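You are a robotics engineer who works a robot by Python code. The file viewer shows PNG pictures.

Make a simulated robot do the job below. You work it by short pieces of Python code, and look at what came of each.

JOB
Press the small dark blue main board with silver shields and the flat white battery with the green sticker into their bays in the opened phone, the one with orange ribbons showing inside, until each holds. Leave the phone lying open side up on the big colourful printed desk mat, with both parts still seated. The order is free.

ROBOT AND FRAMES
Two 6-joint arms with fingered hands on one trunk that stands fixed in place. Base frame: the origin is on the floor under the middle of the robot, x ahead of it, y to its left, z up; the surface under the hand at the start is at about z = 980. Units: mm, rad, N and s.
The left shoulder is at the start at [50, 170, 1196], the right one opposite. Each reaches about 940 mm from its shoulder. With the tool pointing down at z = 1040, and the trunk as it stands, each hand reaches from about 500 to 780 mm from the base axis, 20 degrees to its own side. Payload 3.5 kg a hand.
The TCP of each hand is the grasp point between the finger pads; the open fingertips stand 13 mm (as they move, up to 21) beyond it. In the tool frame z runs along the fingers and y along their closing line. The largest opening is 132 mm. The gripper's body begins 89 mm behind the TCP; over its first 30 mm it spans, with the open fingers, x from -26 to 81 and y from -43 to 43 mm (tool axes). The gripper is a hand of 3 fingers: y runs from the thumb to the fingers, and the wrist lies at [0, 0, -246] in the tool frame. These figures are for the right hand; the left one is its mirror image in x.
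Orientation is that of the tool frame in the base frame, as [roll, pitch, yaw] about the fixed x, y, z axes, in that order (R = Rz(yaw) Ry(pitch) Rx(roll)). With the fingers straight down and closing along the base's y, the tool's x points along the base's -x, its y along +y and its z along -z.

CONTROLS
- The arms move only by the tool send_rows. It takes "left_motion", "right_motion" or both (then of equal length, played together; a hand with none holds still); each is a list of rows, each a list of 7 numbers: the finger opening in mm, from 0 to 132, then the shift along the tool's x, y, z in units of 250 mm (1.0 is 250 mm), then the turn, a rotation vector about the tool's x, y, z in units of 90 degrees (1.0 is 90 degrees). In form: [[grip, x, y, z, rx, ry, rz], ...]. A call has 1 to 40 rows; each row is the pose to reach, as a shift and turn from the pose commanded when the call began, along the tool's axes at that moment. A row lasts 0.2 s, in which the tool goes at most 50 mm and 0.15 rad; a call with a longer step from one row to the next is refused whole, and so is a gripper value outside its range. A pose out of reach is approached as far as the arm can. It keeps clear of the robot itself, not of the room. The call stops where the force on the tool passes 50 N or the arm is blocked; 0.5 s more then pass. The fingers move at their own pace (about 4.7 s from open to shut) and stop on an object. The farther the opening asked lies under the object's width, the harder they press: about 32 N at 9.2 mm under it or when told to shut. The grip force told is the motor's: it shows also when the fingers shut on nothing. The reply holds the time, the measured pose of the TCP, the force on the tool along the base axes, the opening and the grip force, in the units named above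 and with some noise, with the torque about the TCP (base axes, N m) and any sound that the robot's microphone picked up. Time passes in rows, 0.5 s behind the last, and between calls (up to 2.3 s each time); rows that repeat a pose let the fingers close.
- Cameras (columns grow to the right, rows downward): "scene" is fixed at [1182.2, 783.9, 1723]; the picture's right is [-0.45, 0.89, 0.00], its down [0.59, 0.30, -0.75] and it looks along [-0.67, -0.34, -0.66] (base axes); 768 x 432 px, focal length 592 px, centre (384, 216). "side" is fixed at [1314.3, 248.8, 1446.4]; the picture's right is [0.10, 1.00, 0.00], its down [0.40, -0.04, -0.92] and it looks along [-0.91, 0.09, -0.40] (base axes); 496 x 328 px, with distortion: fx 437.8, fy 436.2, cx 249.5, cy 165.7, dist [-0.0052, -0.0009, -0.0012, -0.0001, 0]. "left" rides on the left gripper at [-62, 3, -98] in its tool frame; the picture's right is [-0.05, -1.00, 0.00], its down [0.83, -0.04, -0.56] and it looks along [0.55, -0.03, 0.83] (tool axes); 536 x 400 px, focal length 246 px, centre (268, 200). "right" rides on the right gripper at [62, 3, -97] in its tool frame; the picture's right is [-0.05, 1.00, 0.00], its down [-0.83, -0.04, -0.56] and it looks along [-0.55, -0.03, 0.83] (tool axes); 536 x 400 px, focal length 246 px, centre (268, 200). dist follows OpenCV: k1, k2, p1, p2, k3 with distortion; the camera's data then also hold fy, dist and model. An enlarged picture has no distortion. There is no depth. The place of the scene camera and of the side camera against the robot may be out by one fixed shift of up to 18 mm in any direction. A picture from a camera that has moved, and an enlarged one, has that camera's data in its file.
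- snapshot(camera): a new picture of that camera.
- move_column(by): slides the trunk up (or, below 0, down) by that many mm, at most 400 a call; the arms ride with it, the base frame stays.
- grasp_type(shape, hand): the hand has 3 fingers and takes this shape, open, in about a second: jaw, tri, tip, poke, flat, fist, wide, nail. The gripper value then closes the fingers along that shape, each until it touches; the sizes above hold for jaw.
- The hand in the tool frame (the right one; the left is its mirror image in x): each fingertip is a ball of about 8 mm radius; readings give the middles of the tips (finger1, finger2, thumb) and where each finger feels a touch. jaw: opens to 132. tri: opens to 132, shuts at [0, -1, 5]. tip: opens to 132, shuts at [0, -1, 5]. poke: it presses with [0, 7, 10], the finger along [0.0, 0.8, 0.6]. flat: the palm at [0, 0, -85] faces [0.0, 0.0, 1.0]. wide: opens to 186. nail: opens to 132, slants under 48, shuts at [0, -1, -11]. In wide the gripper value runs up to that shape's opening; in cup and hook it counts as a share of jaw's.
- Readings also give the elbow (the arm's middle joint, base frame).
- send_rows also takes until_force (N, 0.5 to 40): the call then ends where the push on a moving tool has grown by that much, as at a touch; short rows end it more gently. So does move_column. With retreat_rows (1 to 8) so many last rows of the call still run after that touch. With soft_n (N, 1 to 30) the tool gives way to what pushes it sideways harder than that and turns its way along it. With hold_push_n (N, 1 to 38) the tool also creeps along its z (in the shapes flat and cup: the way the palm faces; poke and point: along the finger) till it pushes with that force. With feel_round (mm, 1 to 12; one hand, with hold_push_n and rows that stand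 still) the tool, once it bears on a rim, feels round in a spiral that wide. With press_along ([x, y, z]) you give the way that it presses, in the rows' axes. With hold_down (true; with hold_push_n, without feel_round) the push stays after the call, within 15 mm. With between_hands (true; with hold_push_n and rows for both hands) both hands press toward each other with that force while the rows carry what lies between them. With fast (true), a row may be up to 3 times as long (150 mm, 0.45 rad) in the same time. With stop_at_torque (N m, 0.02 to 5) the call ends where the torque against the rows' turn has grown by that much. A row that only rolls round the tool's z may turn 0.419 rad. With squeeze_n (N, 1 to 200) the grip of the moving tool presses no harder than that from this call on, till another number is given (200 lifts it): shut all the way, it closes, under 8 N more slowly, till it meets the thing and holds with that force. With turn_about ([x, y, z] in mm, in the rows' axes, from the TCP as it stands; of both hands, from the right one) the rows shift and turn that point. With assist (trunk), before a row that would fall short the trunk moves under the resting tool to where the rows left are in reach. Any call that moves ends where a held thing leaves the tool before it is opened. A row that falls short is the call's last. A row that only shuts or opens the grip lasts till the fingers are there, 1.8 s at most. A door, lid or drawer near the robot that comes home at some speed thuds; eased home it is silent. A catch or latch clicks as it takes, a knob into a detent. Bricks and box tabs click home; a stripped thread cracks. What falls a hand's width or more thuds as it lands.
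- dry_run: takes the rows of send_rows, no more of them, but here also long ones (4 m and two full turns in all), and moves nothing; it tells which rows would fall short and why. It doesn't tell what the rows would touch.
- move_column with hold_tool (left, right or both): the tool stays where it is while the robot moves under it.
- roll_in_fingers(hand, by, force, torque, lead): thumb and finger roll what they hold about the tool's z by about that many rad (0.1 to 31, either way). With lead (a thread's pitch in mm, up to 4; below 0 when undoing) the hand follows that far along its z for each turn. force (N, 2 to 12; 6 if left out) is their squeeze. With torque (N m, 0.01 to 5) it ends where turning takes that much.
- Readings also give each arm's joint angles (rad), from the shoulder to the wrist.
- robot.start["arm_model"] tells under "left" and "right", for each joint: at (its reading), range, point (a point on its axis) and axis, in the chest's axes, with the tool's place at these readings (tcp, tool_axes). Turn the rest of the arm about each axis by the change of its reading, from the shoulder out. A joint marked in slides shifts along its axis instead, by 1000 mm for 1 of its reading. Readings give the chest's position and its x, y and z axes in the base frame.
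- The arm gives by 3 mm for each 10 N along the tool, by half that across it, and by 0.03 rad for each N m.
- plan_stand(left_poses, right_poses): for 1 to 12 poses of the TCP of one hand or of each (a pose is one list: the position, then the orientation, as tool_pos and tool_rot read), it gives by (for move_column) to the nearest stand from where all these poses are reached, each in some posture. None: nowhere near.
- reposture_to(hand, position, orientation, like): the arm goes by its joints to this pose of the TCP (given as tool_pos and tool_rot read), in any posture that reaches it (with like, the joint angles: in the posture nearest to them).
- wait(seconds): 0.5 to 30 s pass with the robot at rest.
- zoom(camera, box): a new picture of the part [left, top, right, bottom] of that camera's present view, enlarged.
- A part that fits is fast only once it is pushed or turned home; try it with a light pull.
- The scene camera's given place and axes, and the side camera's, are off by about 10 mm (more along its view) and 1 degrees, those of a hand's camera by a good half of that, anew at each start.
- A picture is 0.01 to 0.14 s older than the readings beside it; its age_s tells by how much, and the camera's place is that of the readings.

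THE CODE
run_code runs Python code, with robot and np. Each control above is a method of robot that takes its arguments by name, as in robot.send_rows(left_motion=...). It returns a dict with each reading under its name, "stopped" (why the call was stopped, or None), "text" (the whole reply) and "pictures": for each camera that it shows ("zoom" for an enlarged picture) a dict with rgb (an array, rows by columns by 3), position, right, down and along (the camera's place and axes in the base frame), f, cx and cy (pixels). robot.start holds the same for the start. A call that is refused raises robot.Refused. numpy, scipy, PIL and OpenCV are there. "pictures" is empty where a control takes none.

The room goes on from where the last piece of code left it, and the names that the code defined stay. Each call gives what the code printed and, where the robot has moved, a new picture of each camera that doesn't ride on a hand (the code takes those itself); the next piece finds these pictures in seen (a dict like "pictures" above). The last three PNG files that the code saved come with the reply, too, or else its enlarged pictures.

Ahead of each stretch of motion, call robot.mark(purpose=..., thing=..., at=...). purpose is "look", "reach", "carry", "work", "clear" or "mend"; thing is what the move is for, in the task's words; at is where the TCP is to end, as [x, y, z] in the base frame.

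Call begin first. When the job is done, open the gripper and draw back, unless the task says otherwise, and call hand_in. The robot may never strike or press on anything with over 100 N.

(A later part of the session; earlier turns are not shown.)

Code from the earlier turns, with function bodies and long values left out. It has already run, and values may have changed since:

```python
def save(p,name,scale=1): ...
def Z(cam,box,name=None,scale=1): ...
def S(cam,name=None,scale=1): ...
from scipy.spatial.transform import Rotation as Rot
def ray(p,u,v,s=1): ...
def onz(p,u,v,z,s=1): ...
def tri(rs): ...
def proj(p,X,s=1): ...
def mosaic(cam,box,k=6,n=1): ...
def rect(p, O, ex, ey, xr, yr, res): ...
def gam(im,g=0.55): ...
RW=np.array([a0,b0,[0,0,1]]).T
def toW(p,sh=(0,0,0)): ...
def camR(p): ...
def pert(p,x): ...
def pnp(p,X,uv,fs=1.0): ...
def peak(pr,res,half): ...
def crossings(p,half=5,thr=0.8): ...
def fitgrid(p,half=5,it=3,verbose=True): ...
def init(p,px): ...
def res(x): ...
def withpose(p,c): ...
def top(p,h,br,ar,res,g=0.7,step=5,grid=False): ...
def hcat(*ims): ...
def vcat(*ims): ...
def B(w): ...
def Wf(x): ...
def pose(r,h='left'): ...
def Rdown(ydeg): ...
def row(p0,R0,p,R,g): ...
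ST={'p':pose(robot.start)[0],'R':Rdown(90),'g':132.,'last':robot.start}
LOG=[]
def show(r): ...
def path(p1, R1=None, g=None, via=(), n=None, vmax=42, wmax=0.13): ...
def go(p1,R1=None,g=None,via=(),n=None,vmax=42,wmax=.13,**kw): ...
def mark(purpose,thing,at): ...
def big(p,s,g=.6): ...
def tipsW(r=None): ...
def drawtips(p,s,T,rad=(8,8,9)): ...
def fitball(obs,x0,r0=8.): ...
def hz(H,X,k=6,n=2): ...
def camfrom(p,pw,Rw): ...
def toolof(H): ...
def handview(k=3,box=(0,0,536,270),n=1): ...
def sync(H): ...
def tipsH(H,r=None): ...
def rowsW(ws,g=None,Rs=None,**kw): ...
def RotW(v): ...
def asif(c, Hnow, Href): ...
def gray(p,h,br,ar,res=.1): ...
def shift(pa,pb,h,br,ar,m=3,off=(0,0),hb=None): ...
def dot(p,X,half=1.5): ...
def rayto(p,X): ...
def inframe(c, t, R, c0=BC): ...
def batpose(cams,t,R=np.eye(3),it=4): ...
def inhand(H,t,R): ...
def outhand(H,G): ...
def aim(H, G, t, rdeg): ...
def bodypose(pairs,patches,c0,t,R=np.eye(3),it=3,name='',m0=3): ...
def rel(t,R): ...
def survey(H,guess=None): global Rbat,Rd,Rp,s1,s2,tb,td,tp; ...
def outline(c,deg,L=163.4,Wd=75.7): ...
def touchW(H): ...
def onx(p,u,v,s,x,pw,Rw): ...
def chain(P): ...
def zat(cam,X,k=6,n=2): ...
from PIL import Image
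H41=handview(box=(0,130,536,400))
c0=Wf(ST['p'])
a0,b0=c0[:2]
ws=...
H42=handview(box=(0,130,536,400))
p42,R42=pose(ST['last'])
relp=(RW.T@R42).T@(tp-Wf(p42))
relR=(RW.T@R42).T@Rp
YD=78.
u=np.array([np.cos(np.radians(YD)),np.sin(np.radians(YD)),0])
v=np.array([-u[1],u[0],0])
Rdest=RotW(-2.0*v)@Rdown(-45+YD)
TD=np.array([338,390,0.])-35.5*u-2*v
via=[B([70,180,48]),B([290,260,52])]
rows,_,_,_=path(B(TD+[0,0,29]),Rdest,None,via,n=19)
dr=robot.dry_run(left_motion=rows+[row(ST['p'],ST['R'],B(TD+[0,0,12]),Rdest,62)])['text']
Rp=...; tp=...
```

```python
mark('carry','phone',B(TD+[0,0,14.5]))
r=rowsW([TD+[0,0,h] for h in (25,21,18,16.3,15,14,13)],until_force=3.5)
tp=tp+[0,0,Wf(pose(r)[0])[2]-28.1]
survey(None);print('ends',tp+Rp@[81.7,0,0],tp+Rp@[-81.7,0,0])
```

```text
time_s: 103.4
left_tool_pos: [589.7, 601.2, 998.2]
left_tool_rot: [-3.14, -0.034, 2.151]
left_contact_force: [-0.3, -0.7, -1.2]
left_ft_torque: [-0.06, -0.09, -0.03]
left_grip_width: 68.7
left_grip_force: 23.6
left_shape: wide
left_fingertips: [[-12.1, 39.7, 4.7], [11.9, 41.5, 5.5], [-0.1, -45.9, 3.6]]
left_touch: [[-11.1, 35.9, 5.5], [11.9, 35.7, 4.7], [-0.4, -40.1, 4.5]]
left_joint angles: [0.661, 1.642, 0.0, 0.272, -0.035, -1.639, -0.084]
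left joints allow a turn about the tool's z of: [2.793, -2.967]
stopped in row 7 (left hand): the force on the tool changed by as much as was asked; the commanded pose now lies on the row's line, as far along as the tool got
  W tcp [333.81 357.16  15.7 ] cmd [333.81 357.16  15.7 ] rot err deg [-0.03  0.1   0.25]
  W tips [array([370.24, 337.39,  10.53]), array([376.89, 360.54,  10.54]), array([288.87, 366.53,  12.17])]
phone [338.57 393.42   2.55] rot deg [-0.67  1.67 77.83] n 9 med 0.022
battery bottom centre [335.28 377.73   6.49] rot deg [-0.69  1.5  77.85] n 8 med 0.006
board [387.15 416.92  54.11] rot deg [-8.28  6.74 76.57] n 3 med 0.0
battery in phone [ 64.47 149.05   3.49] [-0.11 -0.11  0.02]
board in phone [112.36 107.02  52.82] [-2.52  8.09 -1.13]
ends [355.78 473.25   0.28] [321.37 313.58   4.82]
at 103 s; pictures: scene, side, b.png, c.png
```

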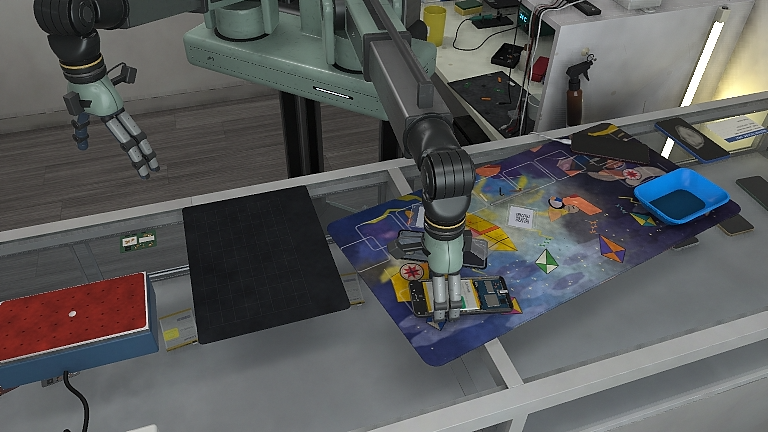

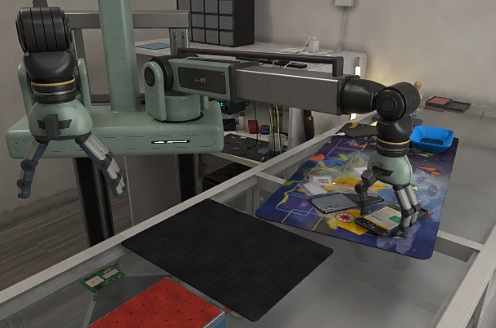

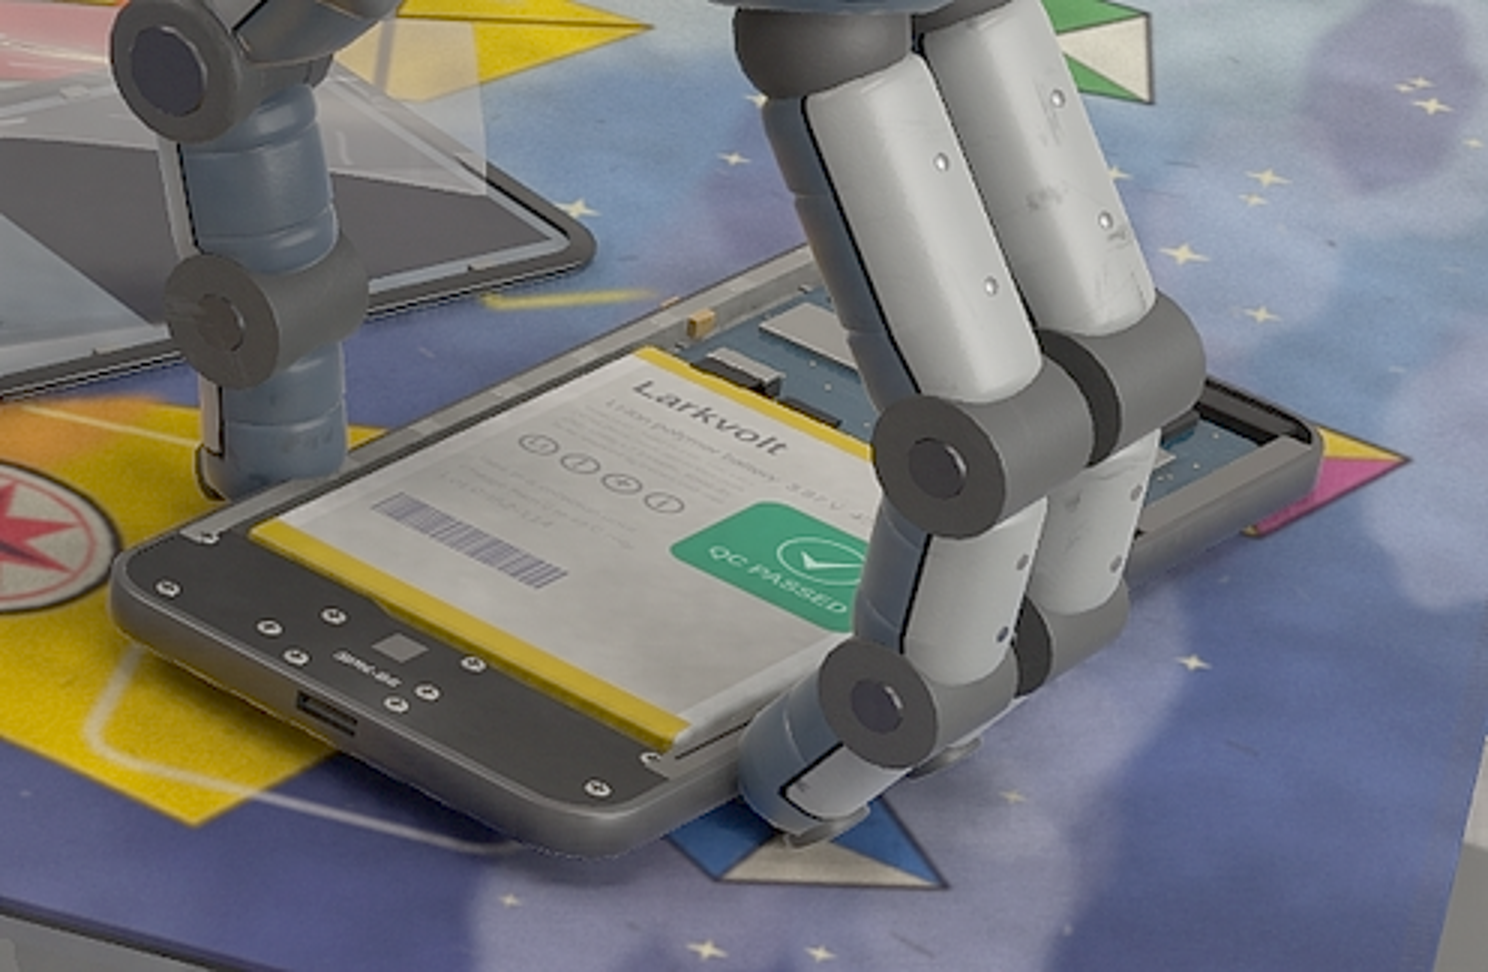

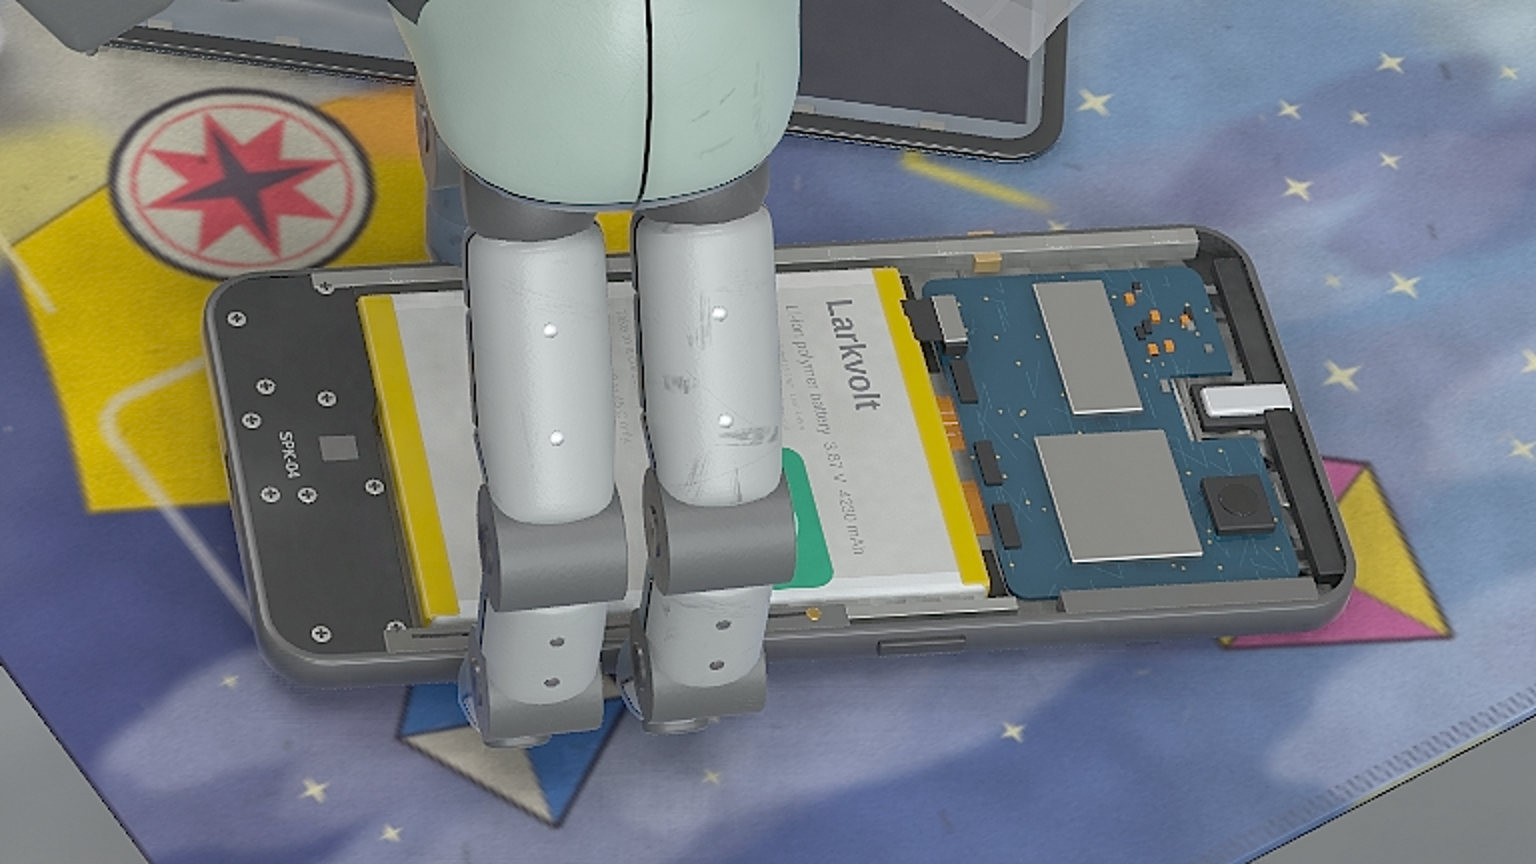

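```python
c0=Wf(ST['p']);END=np.array([235,335,150.])
mark('clear','phone',B(END))
r=rowsW([c0,c0,c0,c0+[0,0,1]],g=[72,77,84,94])
if not r['stopped'] and r['left_grip_width']>86:
    c1=Wf(ST['p'])
    r=go(B(END),g=132,via=[B(c1+[0,0,70]),B(c1+[-15,-3,130])],n=9)
tp=np.array([338.6,393.4,0]);Rp=Rot.from_euler('z',77.8,degrees=True).as_matrix()
pm=zat('scene',[300,400,0],2.6);top(pm,0,(200,640),(80,480),0.35,step=20).save('a.png')
survey(None);print('ends',tp+Rp@[81.7,0,0],tp+Rp@[-81.7,0,0])
```

```text
time_s: 105.6
left_tool_pos: [589.7, 602.1, 998.8]
left_tool_rot: [-3.137, -0.039, 2.152]
left_contact_force: [0.1, 0.4, 0.0]
left_ft_torque: [0.0, -0.01, 0.03]
left_grip_width: 89.6
left_grip_force: 0.0
left_shape: wide
left_fingertips: [[-11.6, 54.0, 4.1], [12.5, 54.1, 5.4], [0.5, -56.3, 4.0]]
left_joint angles: [0.661, 1.642, 0.0, 0.272, -0.038, -1.642, -0.084]
left joints allow a turn about the tool's z of: [2.793, -2.967]
  W tcp [334.45 357.8   16.3 ] cmd [333.81 357.16  16.7 ] rot err deg [0.28 0.21 0.31]
  W tips [array([384.99, 335.67,  11.5 ]), array([389.98, 359.28,  11.14]), array([279.43, 369.85,  12.58])]
time_s: 107.9
left_tool_pos: [536.3, 518.0, 1132.9]
left_tool_rot: [-3.139, -0.038, 2.153]
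left_contact_force: [0.0, -0.1, -0.5]
left_ft_torque: [-0.02, 0.0, -0.01]
left_grip_width: 131.2
left_grip_force: 0.1
left_shape: wide
left_fingertips: [[-11.6, 74.2, 4.8], [12.1, 74.2, 4.4], [0.2, -75.5, 3.5]]
left_joint angles: [0.604, 1.869, 0.0, 0.204, -0.04, -1.869, -0.033]
left joints allow a turn about the tool's z of: [2.967, -2.967]
  W tcp [237.22 336.09 150.4 ] cmd [235. 335. 150.] rot err deg [0.2  0.11 0.36]
  W tips [array([307.58, 309.95, 144.97]), array([312.36, 333.13, 146.27]), array([163.33, 351.65, 147.11])]
phone [337.86 393.48  -0.03] rot deg [ 0.06 -0.06 77.54] n 9 med 0.015
battery bottom centre [334.21 377.77   3.19] rot deg [-0.05  0.03 77.72] n 14 med 0.014
board [348.72 443.07   3.29] rot deg [ 0.81  0.32 77.89] n 6 med 0.027
battery in phone [ 64.47 149.27   3.25] [-0.03  0.13  0.18]
board in phone [131.36 149.19   3.26] [ 0.76 -0.16  0.35]
ends [355.48 473.26   0.08] [320.23 313.71  -0.14]
at 108 s; pictures: scene, side, a.png, b.png, c.png
```

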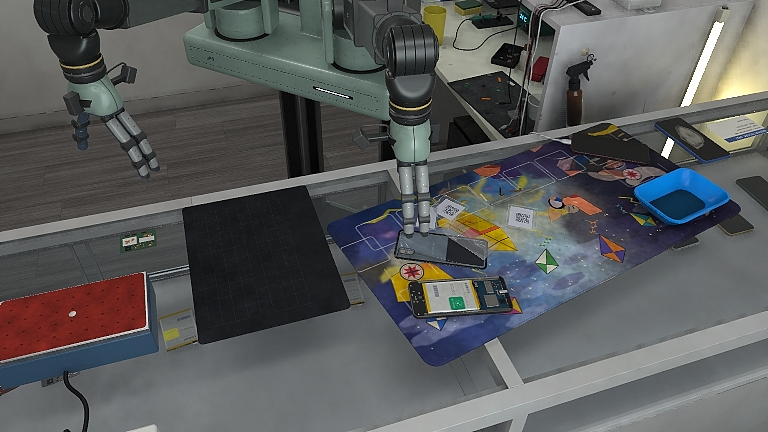

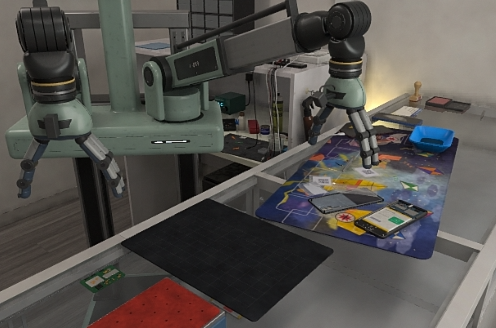

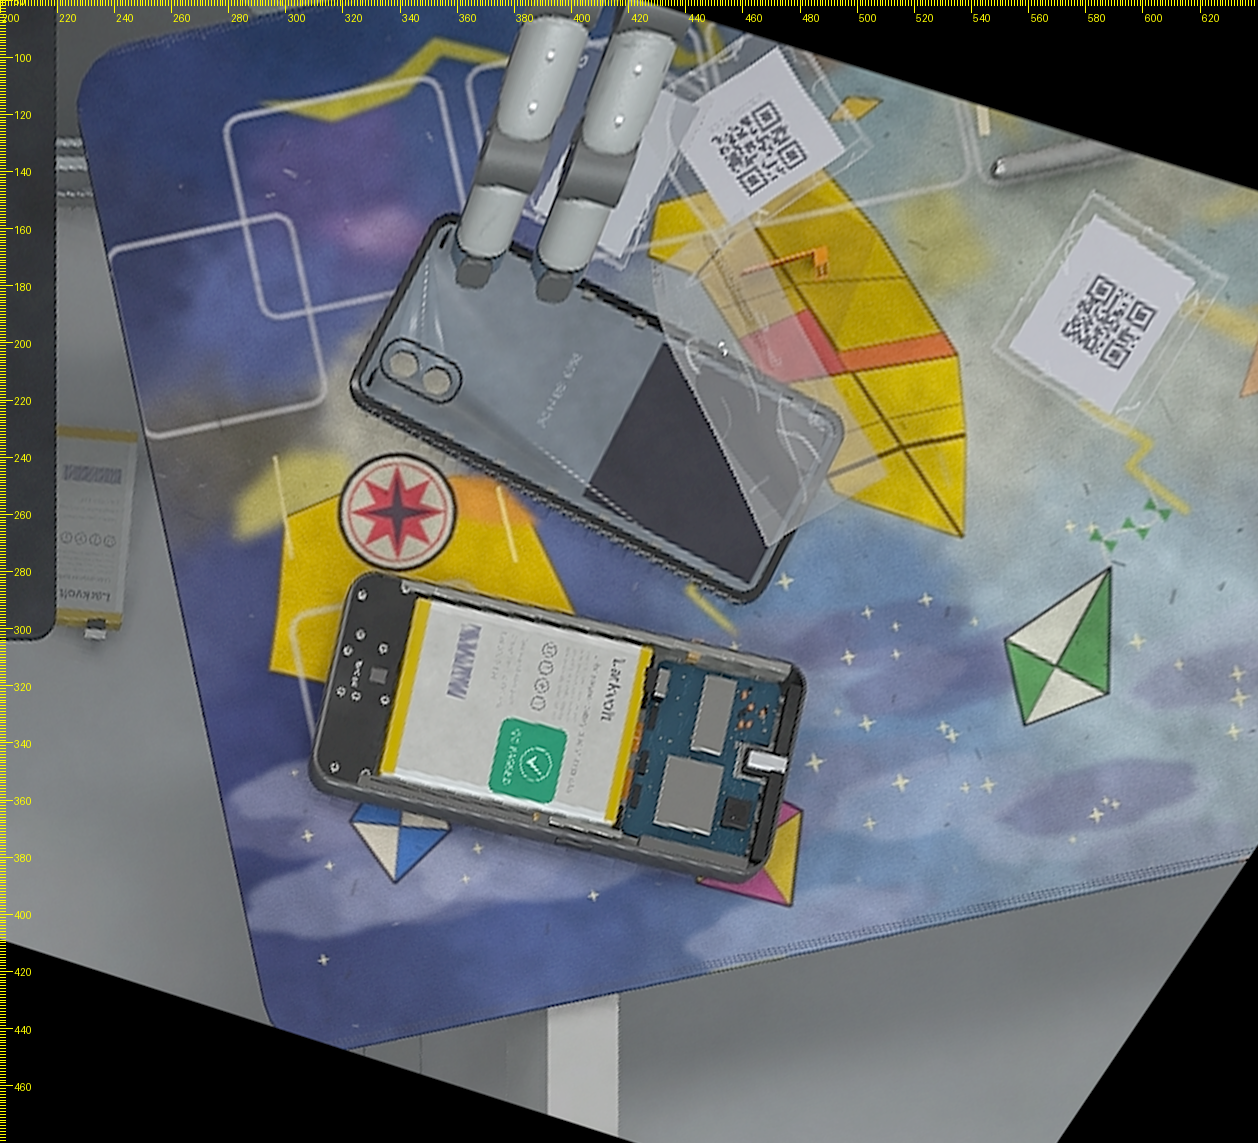

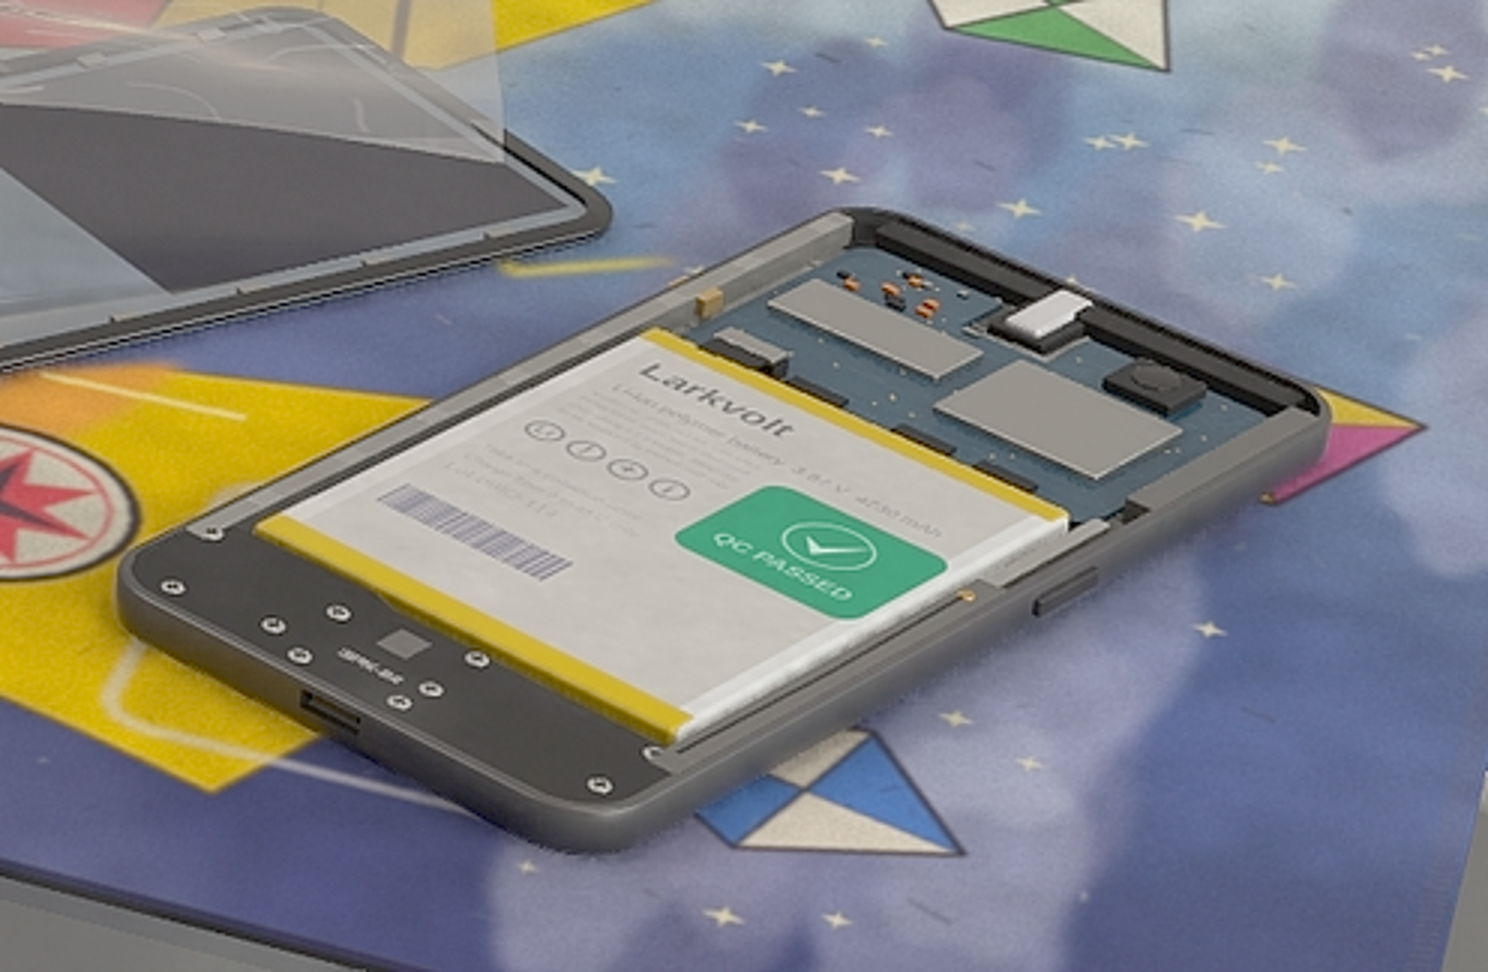

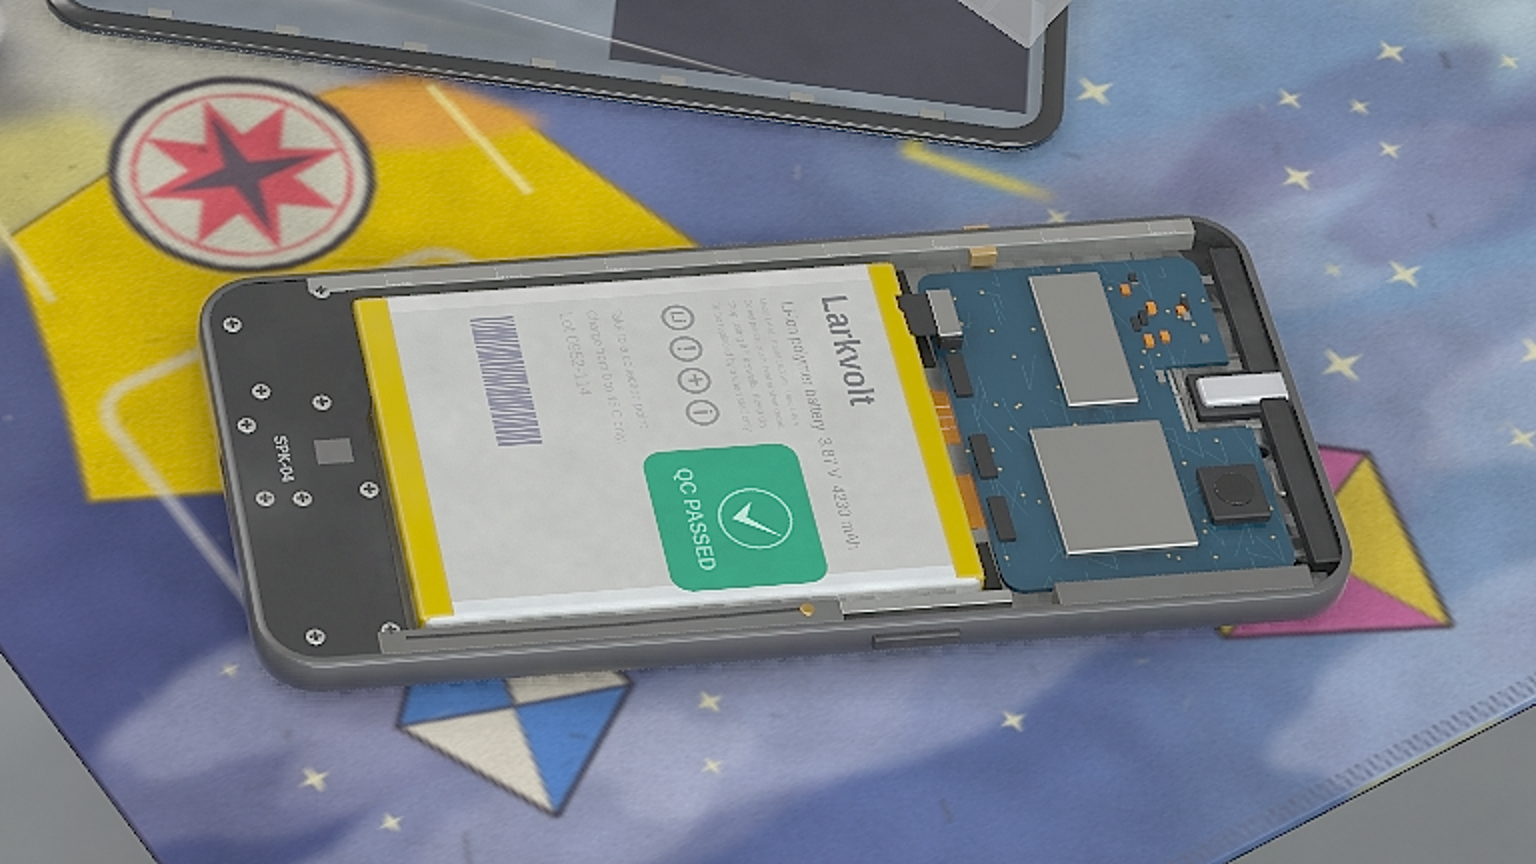

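```python
for q in LOG:
    for l in q['text'].split('\n'):
        if any(k in l.lower() for k in ('sound','heard','snap','thud','click','crack')): print(q['time_s'],l)
print('max force read',max(np.linalg.norm(q['left_contact_force']) for q in LOG))
s=robot.snapshot(camera='scene')['pictures']['scene']
vcat(Image.fromarray(robot.start['pictures']['scene']['rgb'][100:400]).resize((1536,600),Image.LANCZOS),Image.fromarray(s['rgb'][100:400]).resize((1536,600),Image.LANCZOS)).save('a.png')
```

```text
22.3 heard: snap
49.5 heard: snap
max force read 14.641721210294914
at 108 s; pictures: a.png
```

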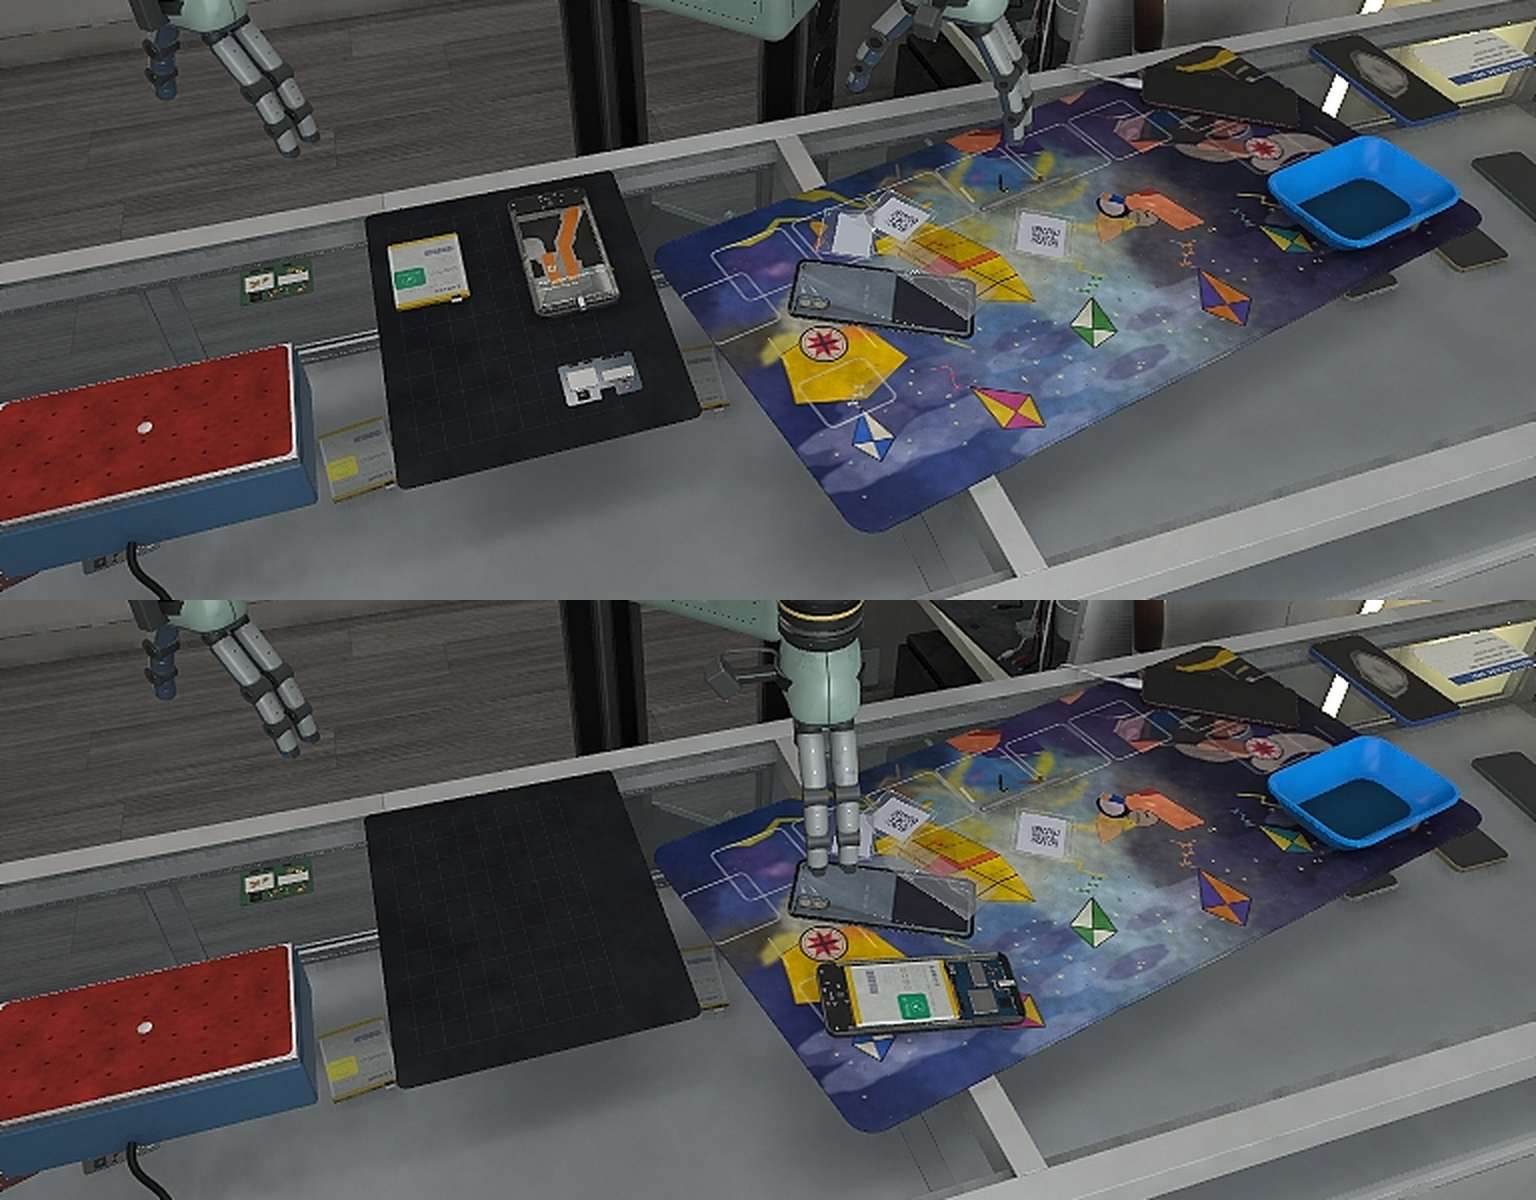

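Request:
hand_in()

```text
Handed in.
```

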